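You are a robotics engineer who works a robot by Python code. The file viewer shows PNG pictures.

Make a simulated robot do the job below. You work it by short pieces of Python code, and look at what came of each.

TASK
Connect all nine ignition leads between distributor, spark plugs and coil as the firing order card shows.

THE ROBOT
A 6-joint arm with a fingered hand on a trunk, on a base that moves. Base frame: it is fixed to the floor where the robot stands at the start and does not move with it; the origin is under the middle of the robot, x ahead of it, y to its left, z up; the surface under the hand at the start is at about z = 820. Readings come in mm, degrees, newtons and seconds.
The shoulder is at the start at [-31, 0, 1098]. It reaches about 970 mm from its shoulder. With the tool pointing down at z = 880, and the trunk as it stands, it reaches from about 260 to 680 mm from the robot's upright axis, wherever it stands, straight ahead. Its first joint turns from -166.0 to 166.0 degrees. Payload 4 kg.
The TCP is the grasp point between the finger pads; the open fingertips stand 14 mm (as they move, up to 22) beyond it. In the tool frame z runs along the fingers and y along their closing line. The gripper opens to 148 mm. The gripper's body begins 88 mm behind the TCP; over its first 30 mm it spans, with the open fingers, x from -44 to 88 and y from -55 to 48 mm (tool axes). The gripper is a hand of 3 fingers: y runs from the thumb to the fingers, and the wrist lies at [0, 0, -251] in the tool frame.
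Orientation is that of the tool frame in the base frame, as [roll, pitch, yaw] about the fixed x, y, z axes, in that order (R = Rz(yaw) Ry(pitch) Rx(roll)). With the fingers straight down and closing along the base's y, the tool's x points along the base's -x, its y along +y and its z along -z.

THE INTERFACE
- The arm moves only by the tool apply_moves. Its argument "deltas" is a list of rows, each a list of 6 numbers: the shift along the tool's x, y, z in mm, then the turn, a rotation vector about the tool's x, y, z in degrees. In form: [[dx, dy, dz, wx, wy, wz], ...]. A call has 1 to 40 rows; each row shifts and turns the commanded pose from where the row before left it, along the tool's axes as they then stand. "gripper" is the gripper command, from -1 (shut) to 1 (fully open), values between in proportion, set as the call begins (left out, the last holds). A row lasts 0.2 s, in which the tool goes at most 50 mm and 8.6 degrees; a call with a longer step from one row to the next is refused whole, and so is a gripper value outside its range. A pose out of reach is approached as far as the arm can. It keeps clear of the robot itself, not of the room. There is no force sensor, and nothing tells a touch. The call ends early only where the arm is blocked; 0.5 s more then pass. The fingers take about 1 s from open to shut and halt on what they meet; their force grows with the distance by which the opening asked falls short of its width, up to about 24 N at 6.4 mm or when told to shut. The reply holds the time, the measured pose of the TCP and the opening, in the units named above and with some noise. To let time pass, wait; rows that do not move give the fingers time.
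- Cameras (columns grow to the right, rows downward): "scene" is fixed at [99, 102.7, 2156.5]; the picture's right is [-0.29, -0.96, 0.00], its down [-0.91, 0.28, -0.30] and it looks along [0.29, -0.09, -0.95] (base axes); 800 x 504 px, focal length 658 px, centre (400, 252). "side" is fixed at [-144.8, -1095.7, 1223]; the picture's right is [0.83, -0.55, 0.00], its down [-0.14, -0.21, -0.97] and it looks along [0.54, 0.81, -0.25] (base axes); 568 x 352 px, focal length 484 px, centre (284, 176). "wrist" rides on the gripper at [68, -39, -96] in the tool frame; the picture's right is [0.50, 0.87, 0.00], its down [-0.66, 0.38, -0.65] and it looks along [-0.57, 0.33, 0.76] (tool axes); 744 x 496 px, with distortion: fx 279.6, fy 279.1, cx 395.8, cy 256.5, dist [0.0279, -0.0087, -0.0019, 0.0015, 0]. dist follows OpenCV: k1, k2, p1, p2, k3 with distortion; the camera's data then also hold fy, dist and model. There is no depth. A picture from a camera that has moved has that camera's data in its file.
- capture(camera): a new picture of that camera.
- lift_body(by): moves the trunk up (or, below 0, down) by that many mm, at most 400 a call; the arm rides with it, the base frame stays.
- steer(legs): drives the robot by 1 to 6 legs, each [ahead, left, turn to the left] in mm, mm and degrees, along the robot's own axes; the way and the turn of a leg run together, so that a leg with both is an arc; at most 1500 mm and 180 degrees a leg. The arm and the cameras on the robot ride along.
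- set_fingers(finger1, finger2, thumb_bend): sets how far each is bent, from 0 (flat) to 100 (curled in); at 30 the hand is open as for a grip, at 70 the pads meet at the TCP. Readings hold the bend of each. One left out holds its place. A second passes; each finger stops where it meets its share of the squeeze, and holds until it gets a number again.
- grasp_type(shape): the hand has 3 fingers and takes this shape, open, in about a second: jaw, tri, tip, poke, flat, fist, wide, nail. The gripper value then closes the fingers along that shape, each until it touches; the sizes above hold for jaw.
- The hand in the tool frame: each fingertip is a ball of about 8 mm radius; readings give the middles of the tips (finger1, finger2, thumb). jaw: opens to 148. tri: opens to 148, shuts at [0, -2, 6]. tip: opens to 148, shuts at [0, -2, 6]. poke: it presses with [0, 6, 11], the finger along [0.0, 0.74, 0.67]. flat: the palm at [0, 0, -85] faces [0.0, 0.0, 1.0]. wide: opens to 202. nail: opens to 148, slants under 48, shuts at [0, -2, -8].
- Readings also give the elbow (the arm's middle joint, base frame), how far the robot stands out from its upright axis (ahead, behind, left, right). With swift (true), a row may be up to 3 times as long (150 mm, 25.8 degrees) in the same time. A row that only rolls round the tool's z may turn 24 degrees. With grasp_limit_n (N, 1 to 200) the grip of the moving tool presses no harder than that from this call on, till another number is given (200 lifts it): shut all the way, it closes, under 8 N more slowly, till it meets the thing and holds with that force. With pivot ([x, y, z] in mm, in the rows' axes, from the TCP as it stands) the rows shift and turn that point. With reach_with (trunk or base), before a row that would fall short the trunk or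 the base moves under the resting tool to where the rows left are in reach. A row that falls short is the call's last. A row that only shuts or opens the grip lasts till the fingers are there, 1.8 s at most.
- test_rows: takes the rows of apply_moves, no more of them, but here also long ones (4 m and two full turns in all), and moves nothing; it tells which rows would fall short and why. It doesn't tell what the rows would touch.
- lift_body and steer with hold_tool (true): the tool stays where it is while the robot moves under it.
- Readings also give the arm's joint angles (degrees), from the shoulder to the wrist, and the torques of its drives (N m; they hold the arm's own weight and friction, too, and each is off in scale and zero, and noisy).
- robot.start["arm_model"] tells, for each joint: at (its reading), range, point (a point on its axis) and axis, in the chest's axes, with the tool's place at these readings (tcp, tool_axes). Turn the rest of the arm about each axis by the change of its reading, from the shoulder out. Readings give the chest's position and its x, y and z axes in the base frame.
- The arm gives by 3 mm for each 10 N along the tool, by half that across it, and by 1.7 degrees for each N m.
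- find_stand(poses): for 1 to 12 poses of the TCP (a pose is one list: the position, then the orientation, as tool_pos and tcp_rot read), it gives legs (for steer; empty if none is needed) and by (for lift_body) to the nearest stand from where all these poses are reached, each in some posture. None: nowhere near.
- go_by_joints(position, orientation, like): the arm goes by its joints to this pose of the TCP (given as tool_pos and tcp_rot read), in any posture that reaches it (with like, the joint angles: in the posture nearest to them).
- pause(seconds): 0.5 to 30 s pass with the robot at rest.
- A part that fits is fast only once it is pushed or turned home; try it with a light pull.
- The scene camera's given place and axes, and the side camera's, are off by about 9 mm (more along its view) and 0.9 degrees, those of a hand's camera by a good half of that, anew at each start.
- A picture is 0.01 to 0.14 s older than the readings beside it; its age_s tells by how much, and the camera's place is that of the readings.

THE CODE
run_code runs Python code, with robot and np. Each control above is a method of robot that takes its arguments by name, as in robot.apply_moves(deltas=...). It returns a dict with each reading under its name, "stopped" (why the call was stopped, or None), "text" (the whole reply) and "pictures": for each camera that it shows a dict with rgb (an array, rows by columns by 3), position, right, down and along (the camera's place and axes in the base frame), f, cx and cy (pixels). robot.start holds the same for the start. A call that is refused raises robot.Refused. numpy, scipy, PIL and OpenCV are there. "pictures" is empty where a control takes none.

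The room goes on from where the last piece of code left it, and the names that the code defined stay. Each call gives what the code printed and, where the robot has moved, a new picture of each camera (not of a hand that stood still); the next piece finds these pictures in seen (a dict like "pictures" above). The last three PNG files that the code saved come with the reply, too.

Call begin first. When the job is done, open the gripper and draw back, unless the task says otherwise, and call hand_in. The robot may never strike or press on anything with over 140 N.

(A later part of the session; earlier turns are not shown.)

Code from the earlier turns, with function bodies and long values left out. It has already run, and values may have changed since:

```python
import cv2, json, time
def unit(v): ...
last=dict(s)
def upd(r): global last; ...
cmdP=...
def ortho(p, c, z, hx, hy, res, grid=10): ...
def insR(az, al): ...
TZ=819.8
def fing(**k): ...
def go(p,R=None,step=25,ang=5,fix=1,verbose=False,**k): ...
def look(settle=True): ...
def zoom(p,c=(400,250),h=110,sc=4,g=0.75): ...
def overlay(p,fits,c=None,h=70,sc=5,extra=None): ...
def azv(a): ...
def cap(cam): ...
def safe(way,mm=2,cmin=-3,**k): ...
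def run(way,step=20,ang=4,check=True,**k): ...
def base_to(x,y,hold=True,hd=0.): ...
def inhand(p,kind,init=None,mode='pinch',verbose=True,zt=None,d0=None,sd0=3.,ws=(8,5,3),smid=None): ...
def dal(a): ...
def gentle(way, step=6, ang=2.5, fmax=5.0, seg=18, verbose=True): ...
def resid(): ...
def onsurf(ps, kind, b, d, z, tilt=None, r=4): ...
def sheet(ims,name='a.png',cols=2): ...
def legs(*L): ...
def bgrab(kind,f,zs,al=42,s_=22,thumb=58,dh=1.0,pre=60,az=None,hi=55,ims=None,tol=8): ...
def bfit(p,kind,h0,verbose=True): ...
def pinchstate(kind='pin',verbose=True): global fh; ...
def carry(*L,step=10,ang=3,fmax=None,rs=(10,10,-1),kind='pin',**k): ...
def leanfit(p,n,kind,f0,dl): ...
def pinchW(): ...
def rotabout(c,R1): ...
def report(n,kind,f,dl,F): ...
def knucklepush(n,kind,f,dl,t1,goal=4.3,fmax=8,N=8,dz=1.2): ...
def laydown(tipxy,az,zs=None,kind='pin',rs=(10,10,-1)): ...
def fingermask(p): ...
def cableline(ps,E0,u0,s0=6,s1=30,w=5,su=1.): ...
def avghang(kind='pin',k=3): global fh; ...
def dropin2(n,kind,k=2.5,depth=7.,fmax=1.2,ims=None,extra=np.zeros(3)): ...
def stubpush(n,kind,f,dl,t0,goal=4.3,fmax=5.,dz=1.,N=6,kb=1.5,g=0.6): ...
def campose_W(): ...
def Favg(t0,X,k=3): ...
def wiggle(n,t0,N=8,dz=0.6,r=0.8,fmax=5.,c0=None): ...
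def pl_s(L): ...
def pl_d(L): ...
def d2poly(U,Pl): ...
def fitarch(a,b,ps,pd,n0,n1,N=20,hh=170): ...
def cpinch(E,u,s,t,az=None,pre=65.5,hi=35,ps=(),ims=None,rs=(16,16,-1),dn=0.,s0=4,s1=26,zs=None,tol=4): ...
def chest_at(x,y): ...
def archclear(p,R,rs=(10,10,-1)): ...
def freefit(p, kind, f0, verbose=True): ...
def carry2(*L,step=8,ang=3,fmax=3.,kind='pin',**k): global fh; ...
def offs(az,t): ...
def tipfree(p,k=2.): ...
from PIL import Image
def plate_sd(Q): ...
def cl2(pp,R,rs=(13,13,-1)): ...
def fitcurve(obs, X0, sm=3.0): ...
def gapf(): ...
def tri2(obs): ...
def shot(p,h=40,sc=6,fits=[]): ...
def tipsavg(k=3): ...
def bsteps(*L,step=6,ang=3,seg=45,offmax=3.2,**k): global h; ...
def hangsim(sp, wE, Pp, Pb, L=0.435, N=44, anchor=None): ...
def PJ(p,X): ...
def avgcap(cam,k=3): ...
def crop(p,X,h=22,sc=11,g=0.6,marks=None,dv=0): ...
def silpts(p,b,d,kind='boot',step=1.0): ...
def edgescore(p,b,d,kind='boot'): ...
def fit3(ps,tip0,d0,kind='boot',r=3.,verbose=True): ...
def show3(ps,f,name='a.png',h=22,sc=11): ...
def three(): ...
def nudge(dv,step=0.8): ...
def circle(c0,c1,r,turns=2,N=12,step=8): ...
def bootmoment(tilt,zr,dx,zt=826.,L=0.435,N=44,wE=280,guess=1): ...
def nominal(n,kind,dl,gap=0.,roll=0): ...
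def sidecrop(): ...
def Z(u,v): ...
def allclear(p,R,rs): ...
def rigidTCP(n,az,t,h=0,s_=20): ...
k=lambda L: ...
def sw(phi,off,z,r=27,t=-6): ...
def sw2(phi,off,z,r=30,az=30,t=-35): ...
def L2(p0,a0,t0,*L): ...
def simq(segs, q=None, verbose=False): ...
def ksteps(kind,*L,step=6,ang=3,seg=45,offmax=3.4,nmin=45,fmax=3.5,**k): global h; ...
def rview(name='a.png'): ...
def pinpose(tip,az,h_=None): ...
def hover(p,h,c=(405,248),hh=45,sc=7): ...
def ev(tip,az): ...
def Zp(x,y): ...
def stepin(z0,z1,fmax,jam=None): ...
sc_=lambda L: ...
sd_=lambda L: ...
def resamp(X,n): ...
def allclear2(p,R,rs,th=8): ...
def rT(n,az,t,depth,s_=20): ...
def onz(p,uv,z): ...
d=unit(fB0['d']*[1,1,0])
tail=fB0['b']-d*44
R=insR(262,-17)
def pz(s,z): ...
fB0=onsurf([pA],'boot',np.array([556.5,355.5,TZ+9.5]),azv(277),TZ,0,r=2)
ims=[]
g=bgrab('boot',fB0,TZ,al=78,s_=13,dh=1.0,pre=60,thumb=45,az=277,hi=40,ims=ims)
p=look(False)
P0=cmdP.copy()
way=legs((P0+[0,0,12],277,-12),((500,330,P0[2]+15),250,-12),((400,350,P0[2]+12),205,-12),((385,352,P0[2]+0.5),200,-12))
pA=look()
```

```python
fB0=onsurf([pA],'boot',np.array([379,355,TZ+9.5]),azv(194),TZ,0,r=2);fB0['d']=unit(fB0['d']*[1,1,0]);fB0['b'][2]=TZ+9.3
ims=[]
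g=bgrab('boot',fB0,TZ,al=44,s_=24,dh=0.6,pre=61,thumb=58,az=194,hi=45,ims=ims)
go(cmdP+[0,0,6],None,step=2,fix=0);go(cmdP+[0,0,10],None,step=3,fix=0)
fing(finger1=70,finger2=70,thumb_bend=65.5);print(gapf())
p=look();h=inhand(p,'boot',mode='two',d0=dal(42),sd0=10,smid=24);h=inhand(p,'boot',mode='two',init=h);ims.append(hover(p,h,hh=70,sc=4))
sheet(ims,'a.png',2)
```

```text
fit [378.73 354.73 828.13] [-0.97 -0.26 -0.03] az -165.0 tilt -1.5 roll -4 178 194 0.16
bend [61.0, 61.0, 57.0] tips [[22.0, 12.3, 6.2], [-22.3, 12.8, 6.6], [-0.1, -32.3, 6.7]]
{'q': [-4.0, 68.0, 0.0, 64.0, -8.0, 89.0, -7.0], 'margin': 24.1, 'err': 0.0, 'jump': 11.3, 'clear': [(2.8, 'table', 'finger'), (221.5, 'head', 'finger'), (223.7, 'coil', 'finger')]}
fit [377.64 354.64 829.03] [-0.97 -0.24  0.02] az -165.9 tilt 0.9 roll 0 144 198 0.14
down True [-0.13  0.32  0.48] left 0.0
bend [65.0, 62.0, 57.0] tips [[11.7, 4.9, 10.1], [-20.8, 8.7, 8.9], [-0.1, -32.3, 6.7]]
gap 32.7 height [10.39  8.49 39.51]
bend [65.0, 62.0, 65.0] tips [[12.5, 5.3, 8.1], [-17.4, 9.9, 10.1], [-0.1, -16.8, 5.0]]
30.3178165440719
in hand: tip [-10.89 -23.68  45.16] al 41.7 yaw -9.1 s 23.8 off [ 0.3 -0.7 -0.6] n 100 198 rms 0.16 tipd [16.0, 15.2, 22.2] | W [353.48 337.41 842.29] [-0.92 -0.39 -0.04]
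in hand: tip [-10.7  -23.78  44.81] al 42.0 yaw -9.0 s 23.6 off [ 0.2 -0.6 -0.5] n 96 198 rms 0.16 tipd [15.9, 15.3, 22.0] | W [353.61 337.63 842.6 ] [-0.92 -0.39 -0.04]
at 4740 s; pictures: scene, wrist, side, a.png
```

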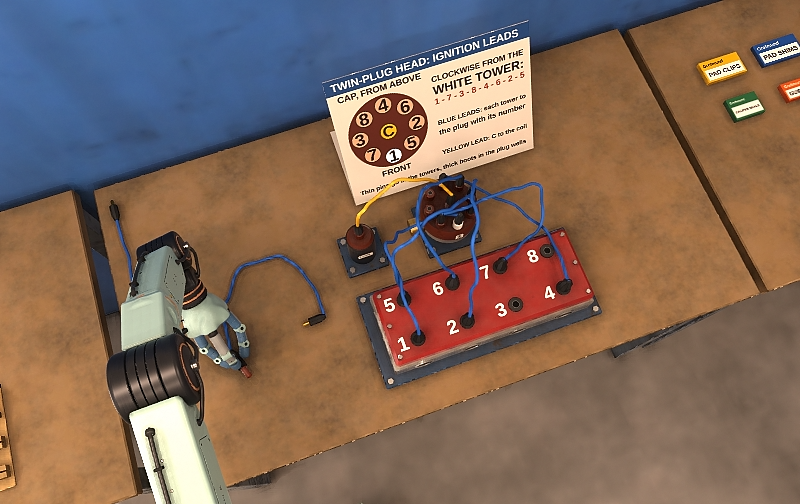

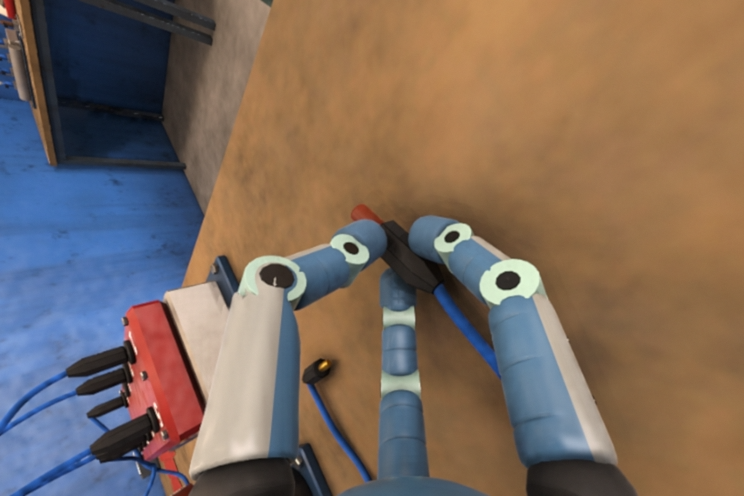

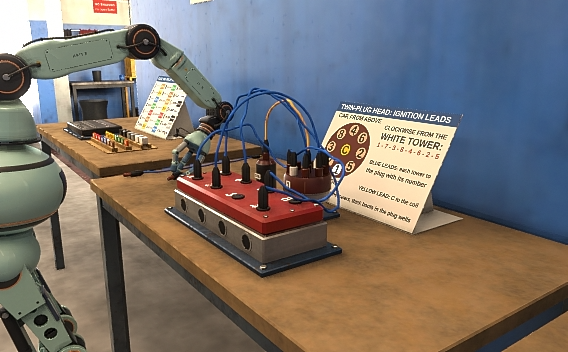

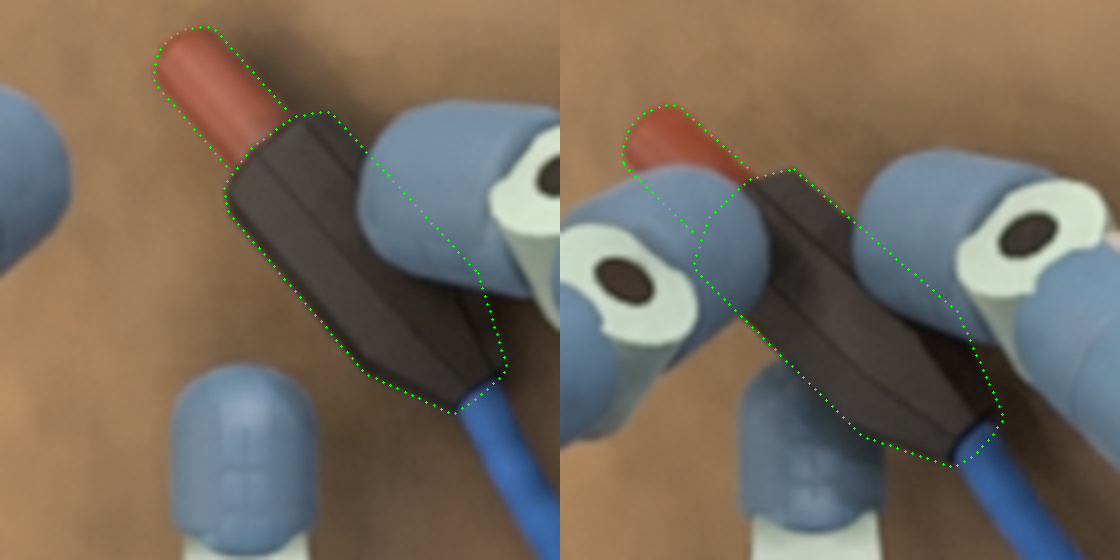

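```python
fing(finger1=70,finger2=70,thumb_bend=66.8);print(gapf())
p=look();h=inhand(p,'boot',mode='two',init=h);h=inhand(p,'boot',mode='two',init=h);ims=[p['rgb'][150:450,300:600]]
for L in ([((400,340,950),194,-44)],[((420,320,1080),194,-35)],[((420,300,1200),194,-22)]):
    ok=ksteps('boot',*L,seg=70,step=7,offmax=3.2,nmin=40);p=look(False);ims.append(p['rgb'][150:450,300:600])
    if not ok: break
sheet([cv2.resize(i,None,fx=1.5,fy=1.5) for i in ims],'a.png',4);print(last['fingertips'])
```

```text
bend [66.0, 63.0, 66.0] tips [[14.1, 4.1, 8.7], [-17.7, 6.0, 10.2], [-0.3, -16.1, 6.2]]
31.892005267778316
in hand: tip [ -7.41 -26.14  43.64] al 42.3 yaw -6.6 s 22.9 off [0.3 0.  0. ] n 115 204 rms 0.20 tipd [16.1, 15.6, 18.1] | W [352.03 340.63 845.11] [-0.94 -0.35 -0.03]
in hand: tip [ -7.74 -26.06  44.04] al 42.3 yaw -6.7 s 23.2 off [ 0.5 -0.2 -0.1] n 116 204 rms 0.19 tipd [16.3, 15.4, 18.4] | W [351.89 340.25 844.77] [-0.93 -0.35 -0.03]
{'q': [-2.0, 55.0, 0.0, 72.0, -9.0, 92.0, -9.0], 'margin': 22.6, 'err': 0.0, 'jump': 3.0, 'clear': [(42.0, 'table', 'finger'), (228.6, 'coil', 'finger'), (229.3, 'head', 'finger')]}
[400. 350. 904.] az 194 t -45 al 42 yaw -7 s 23.7 [ 0.9 -0.7 -0.5] n 119 gap 31.9 res 0.9
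[401. 339. 949.] az 194 t -44 al 42 yaw -7 s 23.5 [ 0.8 -0.6 -0.4] n 120 gap 31.9 res 0.8
{'q': [1.0, 41.0, 0.0, 72.0, -8.0, 97.0, -13.0], 'margin': 17.7, 'err': 0.0, 'jump': 2.6, 'clear': [(132.8, 'table', 'finger'), (235.1, 'coil', 'finger'), (240.4, 'head', 'finger')]}
[ 410.  331. 1016.] az 194 t -40 al 42 yaw -6 s 23.7 [ 0.9 -0.7 -0.5] n 123 gap 31.9 res 0.7
[ 420.  318. 1080.] az 194 t -35 al 42 yaw -6 s 23.4 [ 0.4 -0.1 -0. ] n 119 gap 31.9 res 0.8
{'q': [4.0, 27.0, 0.0, 72.0, -7.0, 98.0, -18.0], 'margin': 16.6, 'err': 0.0, 'jump': 2.6, 'clear': [(256.6, 'plug K', 'finger'), (262.3, 'table', 'finger'), (270.5, 'wall', 'wrist')]}
[ 418.  310. 1140.] az 194 t -28 al 42 yaw -7 s 23.4 [ 0.6 -0.3 -0.2] n 128 gap 31.9 res 0.9
[ 421.  300. 1200.] az 194 t -22 al 42 yaw -5 s 23.5 [ 0.9 -0.8 -0.6] n 121 gap 31.9 res 0.8
[[14.1, 4.1, 8.7], [-17.7, 6.0, 10.2], [-0.3, -16.1, 6.2]]
at 4754 s; pictures: scene, wrist, side, a.png
```

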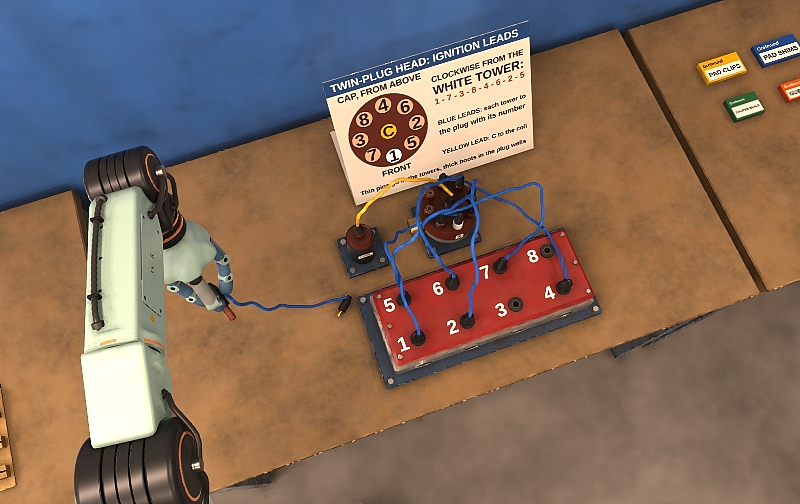

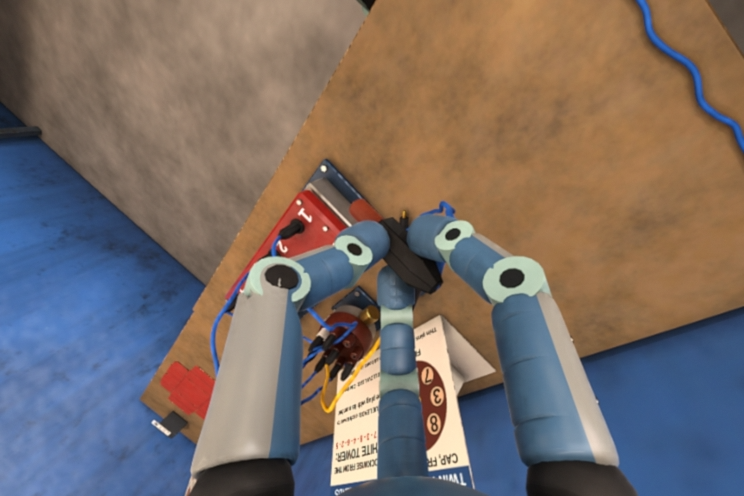

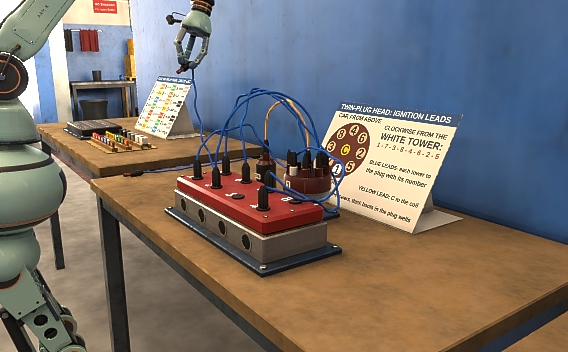

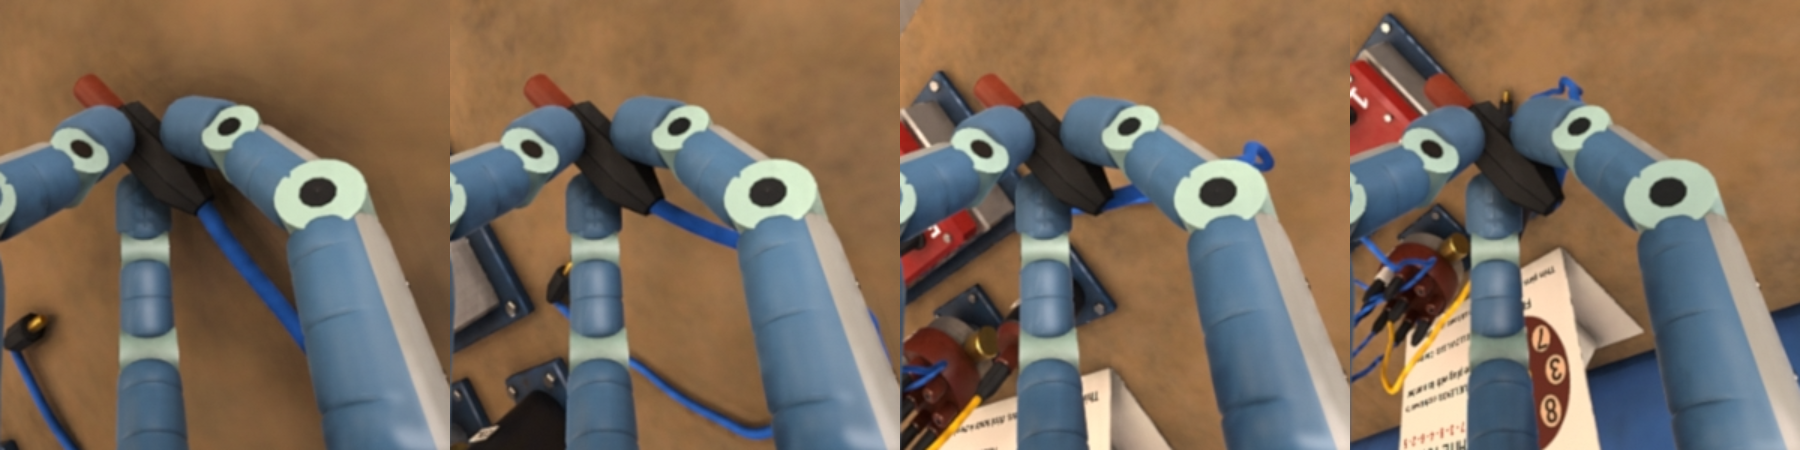

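```python
for zt,az,tt,bx in ((1380,150,-8,-90),(1400,150,-5,-90),(1380,110,-12,-90),(1400,110,-12,-90),(1400,100,-15,-60),(1380,90,-20,-90),(1400,90,-20,-90),(1420,80,-25,-90)):
    print(zt,az,tt,bx,simq([((-51,365),[((380,270,1320),165,-12),((330,260,zt),az,tt)]),((bx,250),[((250,240,zt),az,tt)])]))
```

```text
1380 150 -8 -90 [(7, 6, [18.0, 6.0, 0.0, 70.0, 3.0, 108.0, 13.0]), (7, 9, [4.0, -4.0, 0.0, 81.0, 4.0, 105.0, 26.0])]
1400 150 -5 -90 [(7, 5, [17.0, 5.0, 0.0, 68.0, 2.0, 108.0, 13.0]), (6, 9, [3.0, -4.0, 0.0, 79.0, 3.0, 106.0, 27.0])]
1380 110 -12 -90 [(8, 8, [22.0, 6.0, 0.0, 71.0, 11.0, 107.0, 50.0]), (8, 8, [10.0, -5.0, 0.0, 84.0, 11.0, 103.0, 62.0])]
1400 110 -12 -90 [(4, 8, [22.0, 7.0, 0.0, 66.0, 11.0, 111.0, 51.0]), (4, 9, [10.0, -4.0, 0.0, 79.0, 12.0, 107.0, 63.0])]
1400 100 -15 -60 [(4, 10, [25.0, 7.0, 0.0, 67.0, 15.0, 111.0, 59.0]), (5, 7, [14.0, -9.0, 0.0, 85.0, 15.0, 106.0, 69.0])]
1380 90 -20 -90 [(6, 7, [28.0, 5.0, 0.0, 74.0, 20.0, 106.0, 66.0]), (9, 7, [17.0, -7.0, 0.0, 87.0, 21.0, 101.0, 76.0])]
1400 90 -20 -90 [(3, 7, [28.0, 6.0, 0.0, 69.0, 21.0, 110.0, 67.0]), (6, 8, [17.0, -6.0, 0.0, 83.0, 21.0, 104.0, 77.0])]
1420 80 -25 -90 [(1, 9, [32.0, 6.0, 0.0, 68.0, 27.0, 111.0, 76.0]), (5, 7, [21.0, -7.0, 0.0, 83.0, 27.0, 104.0, 85.0])]
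at 4754 s; pictures: none, as the robot has not moved
```

```python
import inspect
from PIL import Image
ps=cap('scene');Image.fromarray(ps['rgb']).resize((1600,1008),Image.LANCZOS).save('a.png')
ps2=cap('side');Image.fromarray(ps2['rgb']).resize((1136,704),Image.LANCZOS).save('b.png')
pw=look(False);Image.fromarray(pw['rgb']).save('c.png')
```

```text
at 4754 s; pictures: a.png, b.png, c.png
```

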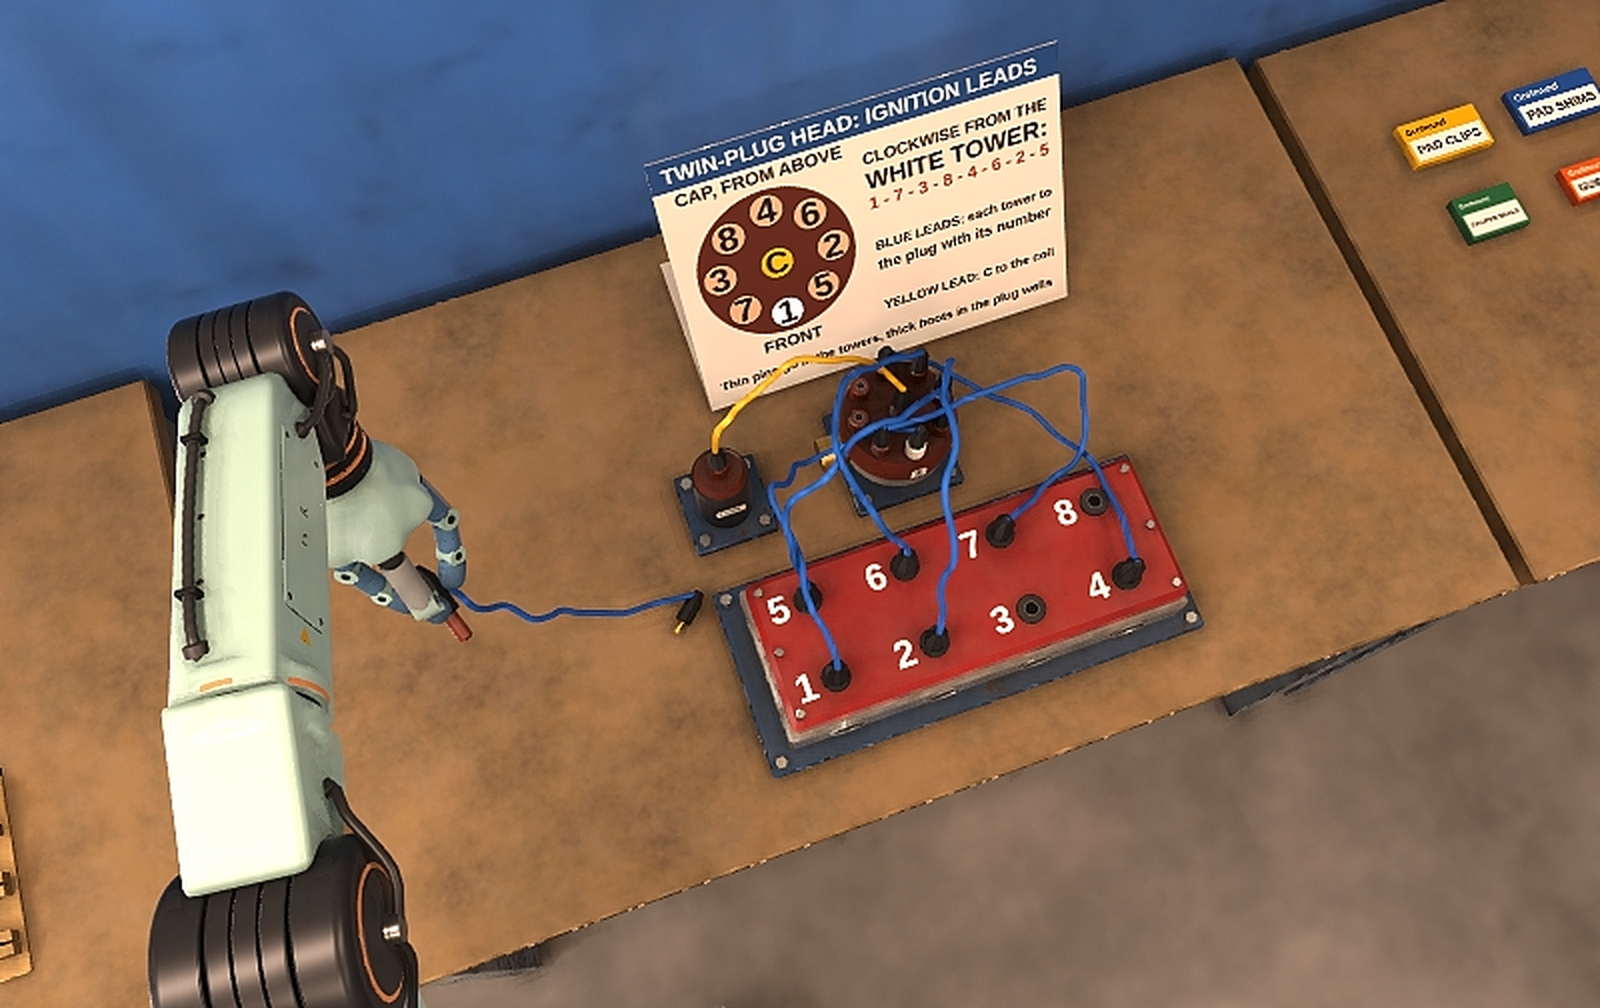

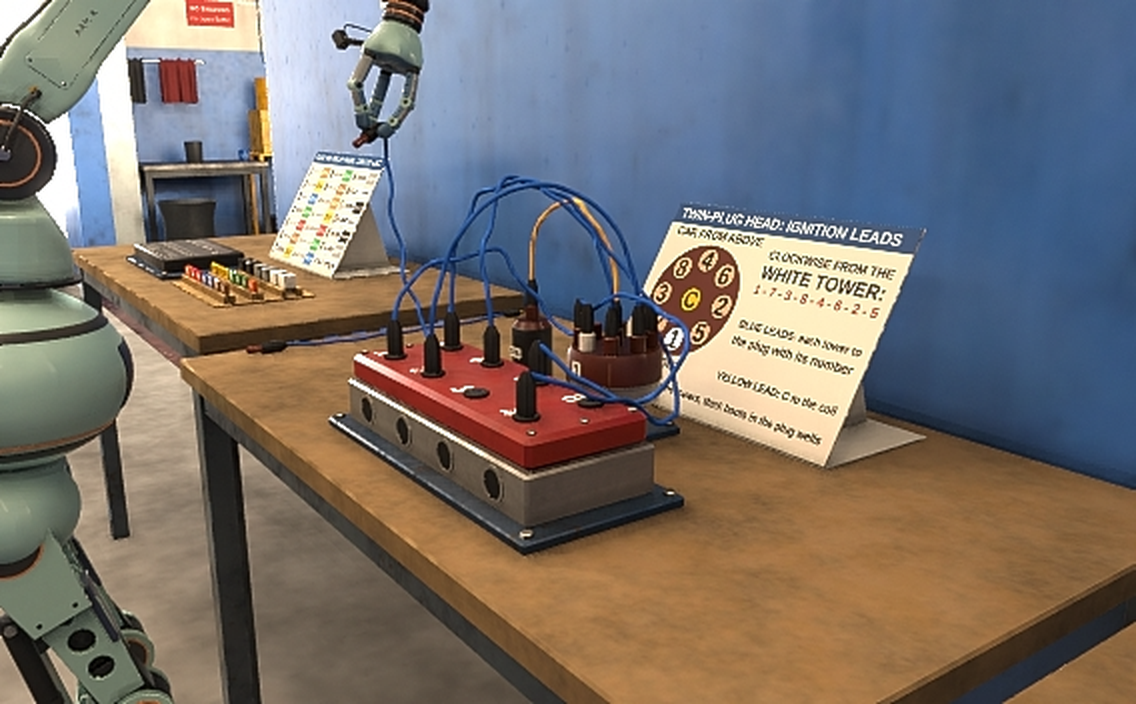

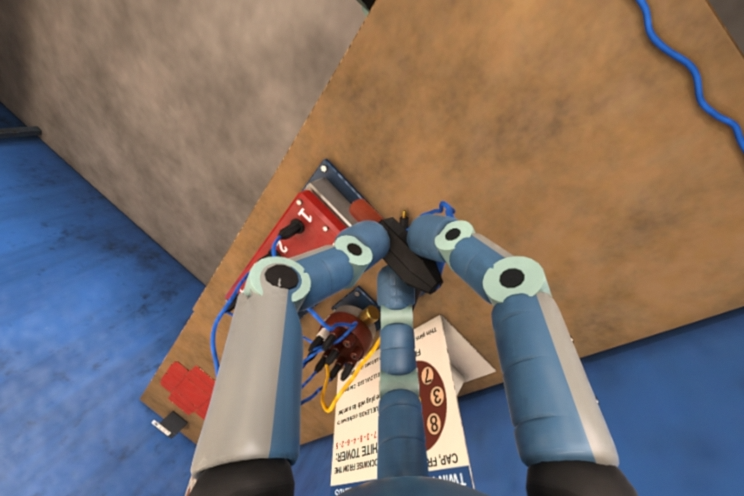

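```python
print(last['robot x, y, heading'],last['chest position'],{k:v for k,v in last.items() if 'stand' in k or 'out' in k})
for z in (1350,1380):
  for t in (0,8):
    for (x,y) in ((240,260),(240,150)):
      row=[]
      for az in (130,150,170,190,210,240):
        r=simq([((-51,365),[((400,270,1300),194,-10)]),((-90,365),[((x,y,z),az,t)])])
        row.append((az,min(a[0] for a in r),max(a[1] for a in r)))
      print(z,t,x,y,row)
```

```text
[-50.8, 365.0, -0.1] [-87.9, 364.4, 1170.6] {"joints allow a turn about the tool's z of": [190.0, -150.0], 'stands out': [615.0, 260.0, 350.0, 260.0]}
1350 0 240 260 [(130, 12, 9), (150, 12, 11), (170, 12, 9), (190, 12, 9), (210, 12, 9), (240, 12, 15)]
1350 0 240 150 [(130, 12, 7), (150, 12, 6), (170, 12, 7), (190, 12, 7), (210, 12, 8), (240, 12, 13)]
1350 8 240 260 [(130, 12, 11), (150, 12, 13), (170, 12, 11), (190, 12, 11), (210, 12, 11), (240, 12, 12)]
1350 8 240 150 [(130, 12, 8), (150, 12, 8), (170, 12, 8), (190, 12, 8), (210, 12, 9), (240, 12, 14)]
1380 0 240 260 [(130, 12, 9), (150, 12, 9), (170, 12, 8), (190, 12, 8), (210, 12, 8), (240, 12, 15)]
1380 0 240 150 [(130, 12, 7), (150, 12, 5), (170, 12, 5), (190, 12, 5), (210, 12, 7), (240, 12, 13)]
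1380 8 240 260 [(130, 12, 11), (150, 12, 11), (170, 12, 9), (190, 12, 9), (210, 12, 9), (240, 12, 11)]
1380 8 240 150 [(130, 12, 7), (150, 12, 7), (170, 12, 6), (190, 12, 6), (210, 12, 8), (240, 12, 14)]
at 4754 s; pictures: none, as the robot has not moved
```

```python
for w in [((400,250,1290),190,-10),((340,230,1330),185,0),((240,200,1370),180,5)]:
    print(simq([((-51,365),[w])]))
ok=ksteps('boot',((400,250,1290),190,-10),step=5)
print(ok,last['joint angles'])
```

```text
[(16, 4, [13.0, 16.0, 0.0, 71.0, -3.0, 98.0, -23.0])]
[(16, 6, [20.0, 2.0, 0.0, 83.0, 1.0, 91.0, -25.0])]
[(16, 6, [34.0, -12.0, 0.0, 92.0, 5.0, 92.0, -33.0])]
{'q': [13.0, 16.0, 0.0, 71.0, -3.0, 98.0, -23.0], 'margin': 16.7, 'err': 0.0, 'jump': 2.4, 'clear': [(312.0, 'plug K', 'finger'), (323.0, 'wall', 'wrist'), (343.0, 'coil', 'finger')]}
[ 414.  284. 1230.] az 193 t -18 al 42 yaw -6 s 23.4 [ 0.4 -0.3 -0.2] n 124 gap 31.9 res 0.7
[ 407.  266. 1259.] az 191 t -14 al 42 yaw -6 s 23.6 [ 0.7 -0.3 -0.2] n 117 gap 31.9 res 0.8
[ 400.  249. 1290.] az 190 t -10 al 43 yaw -6 s 23.7 [ 0.9 -0.9 -0.7] n 113 gap 31.9 res 0.5
True [12.9, 16.0, 0.0, 71.2, -2.8, 97.9, -22.9]
at 4762 s; pictures: scene, wrist, side
```

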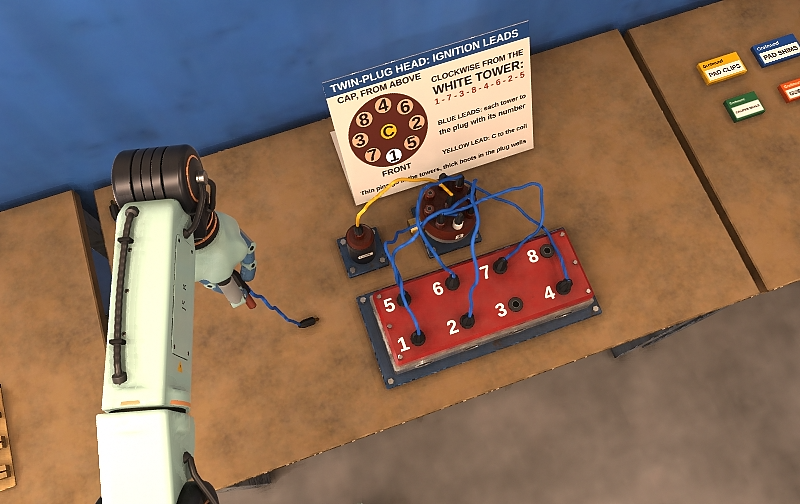

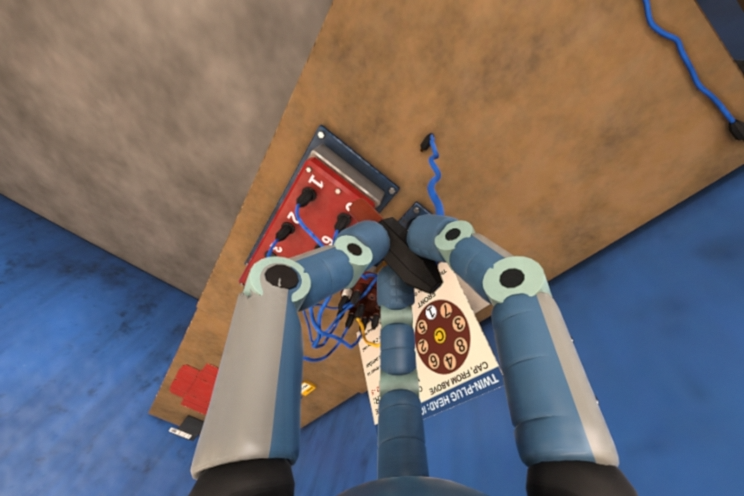

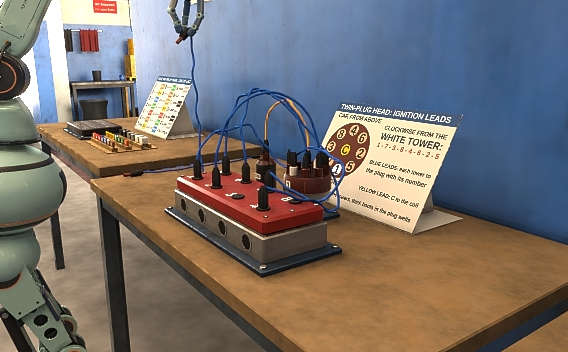

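```python
ok=ksteps('boot',((380,235,1335),188,-3),((340,230,1365),186,2),step=4,seg=30)
print(ok,last['joint angles'])
```

```text
{'q': [21.0, 2.0, 0.0, 78.0, 2.0, 95.0, -26.0], 'margin': 17.8, 'err': 0.0, 'jump': 4.3, 'clear': [(369.7, 'plug K', 'finger'), (384.7, 'plug w5', 'finger'), (395.2, 'plug w1', 'finger')]}
[ 390.  243. 1313.] az 189 t -7 al 43 yaw -6 s 23.6 [ 0.8 -0.7 -0.6] n 110 gap 31.9 res 0.3
[ 381.  235. 1335.] az 188 t -3 al 46 yaw -3 s 23.5 [ 1.2 -0.8 -0.8] n 113 gap 31.9 res 0.4
[ 360.  233. 1350.] az 187 t -1 al 43 yaw -6 s 23.5 [ 0.7 -0.6 -0.5] n 117 gap 31.9 res 0.6
[ 338.  230. 1364.] az 186 t 2 al 43 yaw -6 s 23.4 [ 0.6 -0.5 -0.4] n 116 gap 31.9 res 0.6
True [21.1, 0.9, 0.0, 78.9, 2.7, 94.4, -26.9]
at 4774 s; pictures: scene, wrist, side
```

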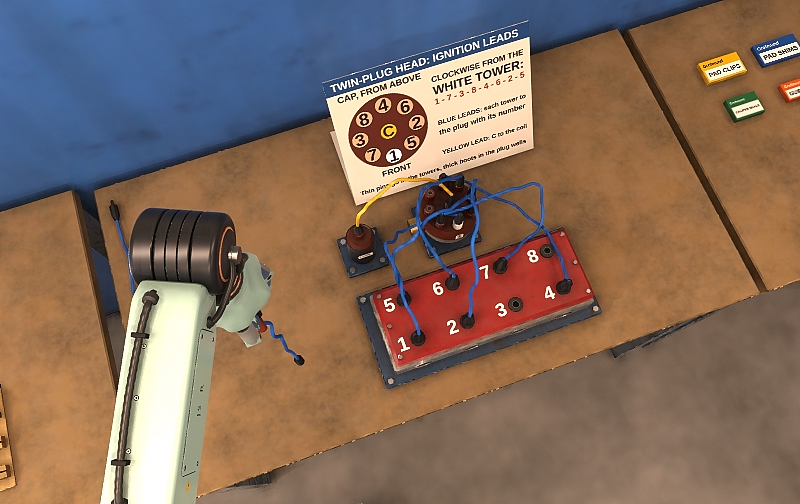

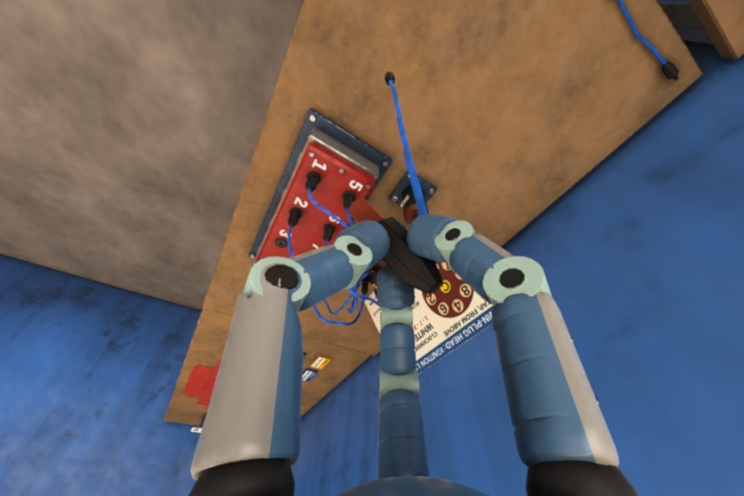

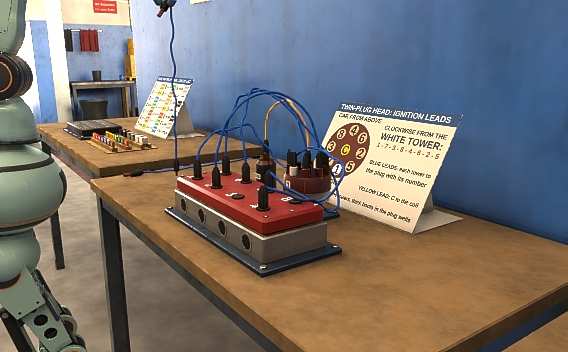

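```python
ps=cap('scene');p2=cap('side');pw=look(False)
try: print(tri2(ps,(299,360),p2,(176,167)), tri2(pw,(390,77),p2,(176,167)))
except Exception as e: print(e)
```

```text
tri2() takes 1 positional argument but 4 were given
at 4777 s; pictures: none, as the robot has not moved
```

```python
print(tri2([(ps,(299,360)),(p2,(176,167)),(pw,(390,77))]),cmdP)
ok=ksteps('boot',((232,190,1385),182,4),step=4,seg=40)
upd(robot.pause(seconds=1.5));print(ok,last['joint angles'])
```

```text
(array([345.46, 231.13, 901.11]), array([-0.56,  0.28, -0.45,  0.3 , -0.05,  0.61])) [ 338.38  229.89 1363.87]
{'q': [36.0, -11.0, 0.0, 89.0, 5.0, 96.0, -37.0], 'margin': 19.3, 'err': 0.0, 'jump': 3.6, 'clear': [(424.9, 'plug w1', 'finger'), (428.5, 'plug w5', 'finger'), (438.5, 'plug K', 'finger')]}
[ 303.  216. 1372.] az 185 t 3 al 43 yaw -5 s 23.8 [ 1.1 -1.1 -0.9] n 122 gap 31.9 res 0.7
[ 268.  204. 1378.] az 183 t 3 al 42 yaw -6 s 23.6 [ 0.7 -0.5 -0.4] n 104 gap 31.9 res 0.5
[ 232.  189. 1385.] az 182 t 4 al 42 yaw -6 s 23.5 [ 0.7 -0.5 -0.4] n 105 gap 31.9 res 0.6
True [36.9, -11.1, 0.0, 88.9, 5.4, 95.6, -38.2]
at 4791 s; pictures: scene, wrist, side
```

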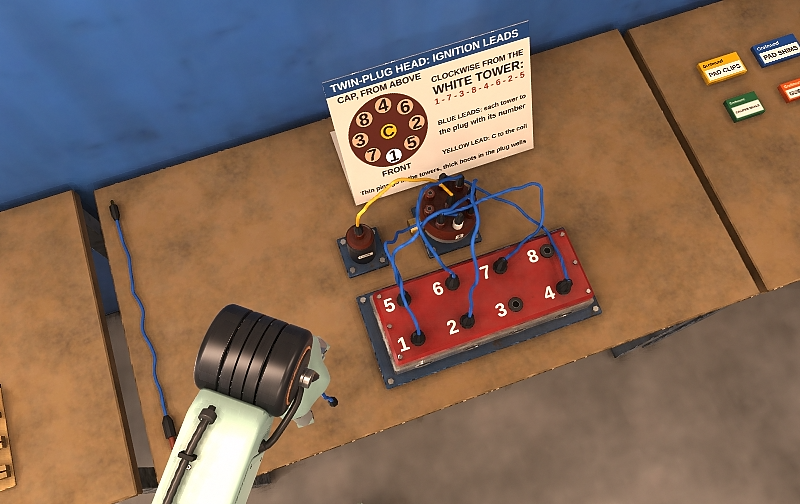

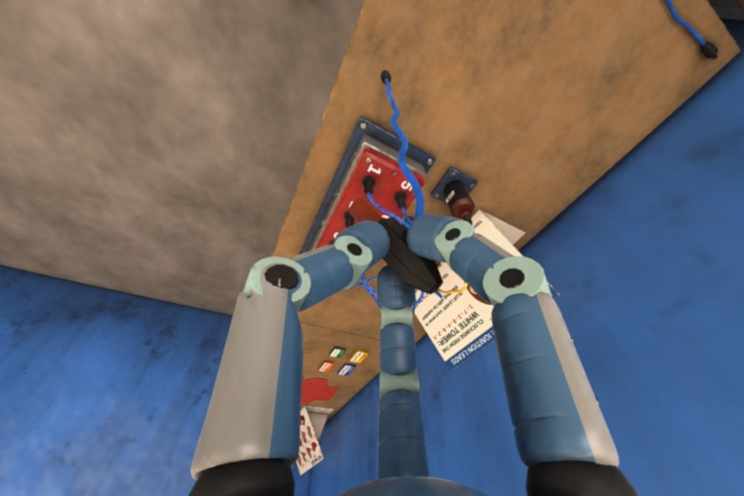

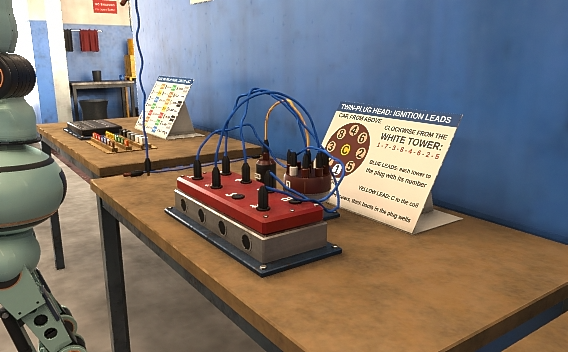

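```python
base_to(-48,60,hold=False);upd(robot.pause(seconds=1.0))
p=look(False);h2=bfit(p,'boot',h);print(cmdP,gapf())
```

```text
base [-44.7, 59.1, -0.2] None []
in hand: tip [ -7.09 -25.99  44.88] al 42.5 yaw -5.2 s 23.7 off [ 1.  -0.8 -0.6] n 130 203 rms 0.24 tipd [17.0, 14.9, 19.2] | W [ 214.36 -127.83 1338.22] [-0.61 -0.11 -0.78]
[ 236.49 -120.01 1385.01] 31.892005267778316
at 4796 s; pictures: scene, wrist, side
```

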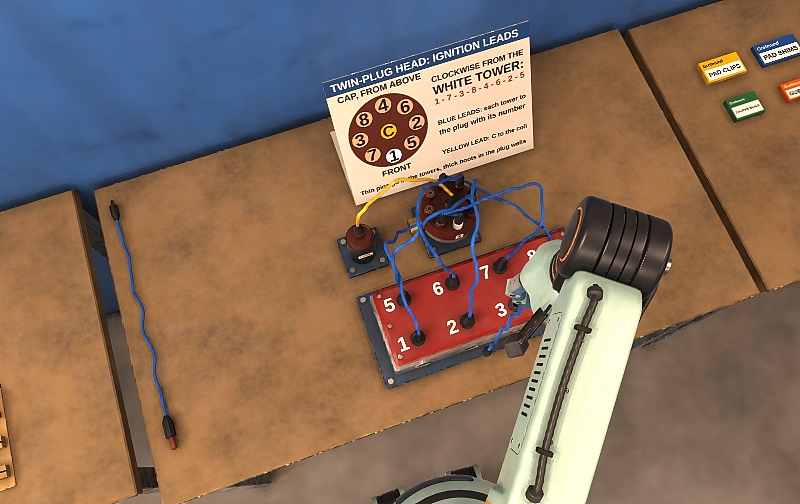

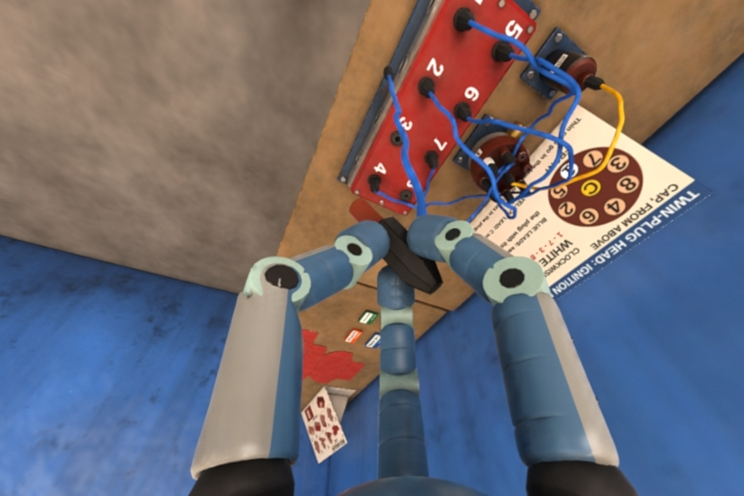

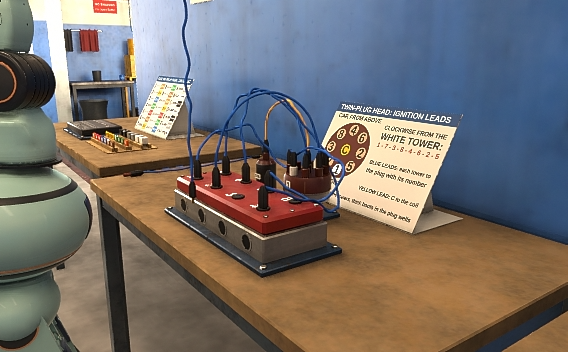

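```python
base_to(-45,-345,hold=False);upd(robot.pause(seconds=1.0))
p=look(False);h2=bfit(p,'boot',h);print(cmdP,gapf())
for x in (480,520,560,600):
    for t in (0,8):
        print(x,t,simq([((-20,-400),[((400,-560,1370),180,4),((x,-570,1315),180,t)])]))
```

```text
base [-52.7, -344.2, -0.7] None []
in hand: tip [ -7.29 -25.93  45.03] al 42.3 yaw -5.4 s 23.8 off [ 1.  -0.9 -0.6] n 130 202 rms 0.22 tipd [17.0, 14.8, 19.2] | W [ 208.67 -532.53 1338.2 ] [-0.61 -0.11 -0.79]
[ 230.86 -524.86 1385.13] 31.892005267778316
480 0 [(19, 6, [19.0, 21.0, 0.0, 59.0, 1.0, 96.0, -19.0])]
480 8 [(19, 6, [20.0, 15.0, 0.0, 69.0, 4.0, 85.0, -21.0])]
520 0 [(13, 9, [17.0, 30.0, 0.0, 45.0, 1.0, 102.0, -18.0])]
520 8 [(19, 6, [18.0, 22.0, 0.0, 58.0, 4.0, 89.0, -19.0])]
560 0 [(-100, 24, [16.0, 46.0, 0.0, 14.0, 1.0, 116.0, -16.0])]
560 8 [(19, 8, [17.0, 31.0, 0.0, 43.0, 4.0, 95.0, -17.0])]
600 0 [(-102, 24, [16.0, 47.0, 0.0, 10.0, 1.0, 118.0, -16.0])]
600 8 [(-94, 24, [16.0, 48.0, 0.0, 10.0, 4.0, 110.0, -15.0])]
at 4802 s; pictures: scene, wrist, side
```

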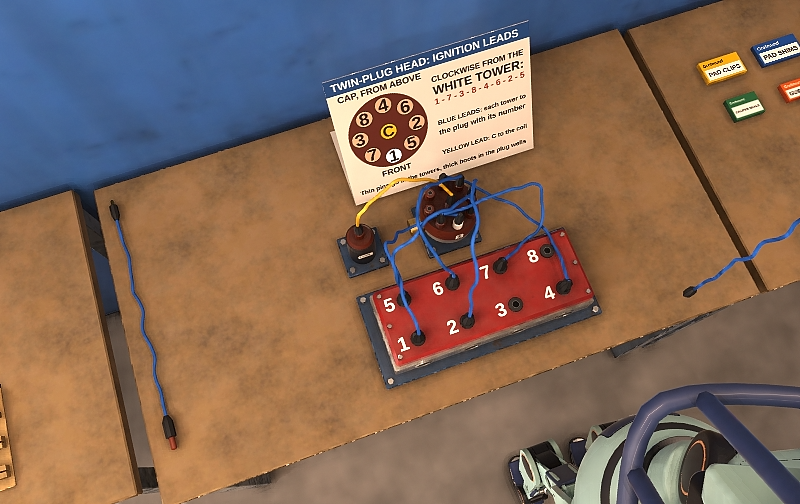

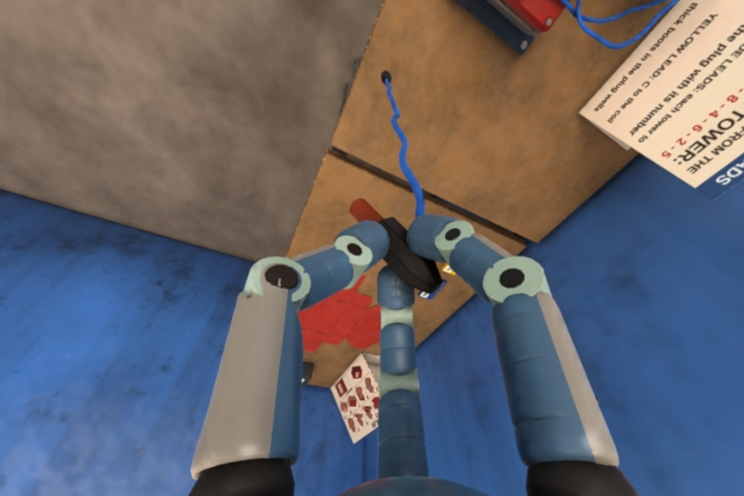

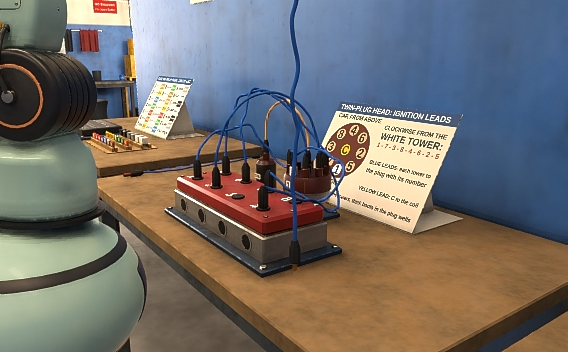

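```python
base_to(-22,-420,hold=False);print(cmdP)
print(simq([((last['robot x, y, heading'][0],last['robot x, y, heading'][1]),[((400,-590,1365),180,6),((560,-590,1318),180,8)])]))
ok=ksteps('boot',((400,-590,1365),180,6),((560,-590,1318),180,8),step=5,seg=60);upd(robot.pause(seconds=1.5))
print(ok,last['joint angles'])
```

```text
base [-18.1, -419.2, -0.2] None []
[ 265.49 -597.69 1385.53]
[(19, 9, [18.0, 31.0, 0.0, 43.0, 4.0, 95.0, -17.0])]
{'q': [18.0, 31.0, 0.0, 43.0, 4.0, 95.0, -17.0], 'margin': 20.2, 'err': 0.0, 'jump': 6.1, 'clear': [(318.5, 'wall', 'finger'), (379.8, 'card', 'finger'), (459.9, 'head', 'finger')]}
[ 310. -595. 1378.] az 182 t 5 al 42 yaw -5 s 23.7 [ 0.9 -0.8 -0.6] n 135 gap 31.9 res 0.4
[ 355. -594. 1373.] az 180 t 6 al 42 yaw -5 s 23.6 [ 0.9 -0.8 -0.6] n 138 gap 31.9 res 0.2
[ 400. -590. 1364.] az 180 t 6 al 42 yaw -5 s 23.6 [ 0.7 -0.5 -0.4] n 136 gap 31.9 res 0.5
[ 453. -589. 1349.] az 180 t 6 al 42 yaw -5 s 23.5 [ 0.7 -0.5 -0.3] n 135 gap 31.9 res 0.5
[ 507. -591. 1334.] az 180 t 7 al 42 yaw -5 s 23.4 [ 0.8 -0.5 -0.4] n 131 gap 31.9 res 0.3
[ 560. -589. 1318.] az 180 t 8 al 42 yaw -5 s 23.4 [ 0.7 -0.5 -0.3] n 133 gap 31.9 res 0.4
True [17.8, 30.8, 0.0, 42.6, 4.1, 95.0, -17.2]
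at 4830 s; pictures: scene, wrist, side
```

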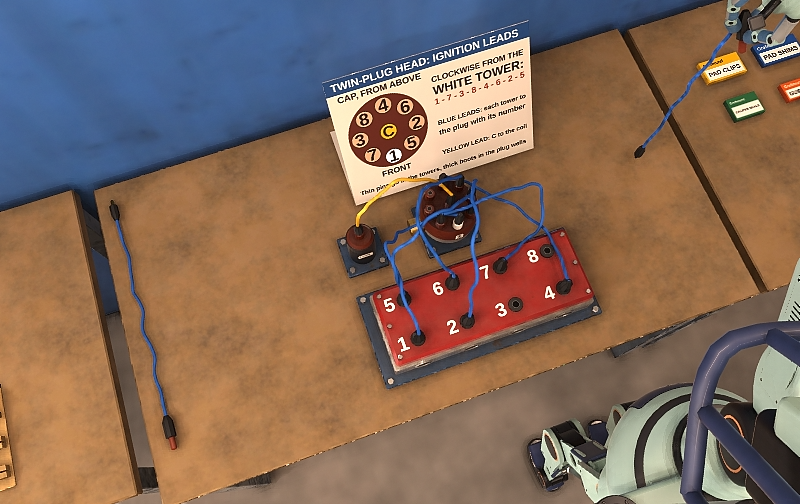

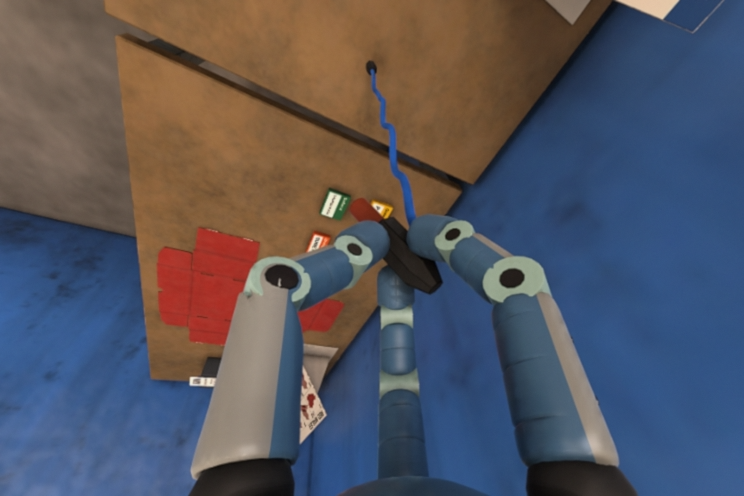

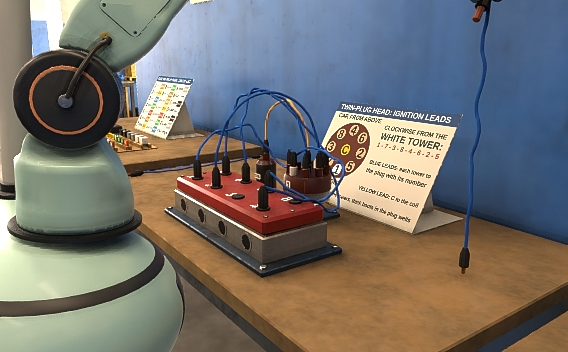

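```python
go((556,-590,1306),None,step=2,fix=0);go((535,-590,1300),None,step=3,fix=0)
ok=ksteps('boot',((490,-590,1278),180,6),((440,-590,1235),180,2),step=4,seg=60)
ps=cap('scene');p2=cap('side');sheet([zoom(ps,(630,160),60,5) if False else Image.fromarray(ps['rgb'][90:230,540:760]).resize((880,560),Image.LANCZOS),Image.fromarray(p2['rgb'][180:320,340:560]).resize((880,560),Image.LANCZOS)],'a.png',2)
```

```text
{'q': [21.0, 12.0, 0.0, 86.0, 2.0, 76.0, -22.0], 'margin': 30.6, 'err': 0.0, 'jump': 8.1, 'clear': [(365.1, 'wall', 'finger'), (373.6, 'head', 'finger'), (381.1, 'plug w4', 'finger')]}
[ 491. -590. 1278.] az 180 t 6 al 42 yaw -5 s 23.4 [ 0.7 -0.4 -0.3] n 135 gap 31.9 res 0.1
[ 465. -592. 1256.] az 180 t 4 al 42 yaw -5 s 23.4 [ 0.7 -0.4 -0.3] n 135 gap 31.9 res 0.5
[ 440. -589. 1235.] az 180 t 2 al 42 yaw -5 s 23.5 [ 0.8 -0.4 -0.3] n 135 gap 31.9 res 0.7
Traceback (most recent call last):
  File "code466", line 3, in <module>
    ps=cap('scene');p2=cap('side');sheet([zoom(ps,(630,160),60,5) if False else Image.fromarray(ps['rgb'][90:230,540:760]).resize((880,560),Image.LANCZOS),Image.fromarray(p2['rgb'][180:320,340:560]).resize((880,560),Image.LANCZOS)],'a.png',2)
                                   ~~~~~^^^^^^^^^^^^^^^^^^^^^^^^^^^^^^^^^^^^^^^^^^^^^^^^^^^^^^^^^^^^^^^^^^^^^^^^^^^^^^^^^^^^^^^^^^^^^^^^^^^^^^^^^^^^^^^^^^^^^^^^^^^^^^^^^^^^^^^^^^^^^^^^^^^^^^^^^^^^^^^^^^^^^^^^^^^^^^^^^^^^^^^^^^^^^^^^^^^^^^^^^^
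  File "code185", line 2, in sheet
    H=max(i.shape[0] for i in ims);W=max(i.shape[1] for i in ims)
  File "code185", line 2, in <genexpr>
    H=max(i.shape[0] for i in ims);W=max(i.shape[1] for i in ims)
          ^^^^^^^
AttributeError: 'Image' object has no attribute 'shape'. Did you mean: 'save'?
at 4842 s; pictures: scene, wrist, side
```

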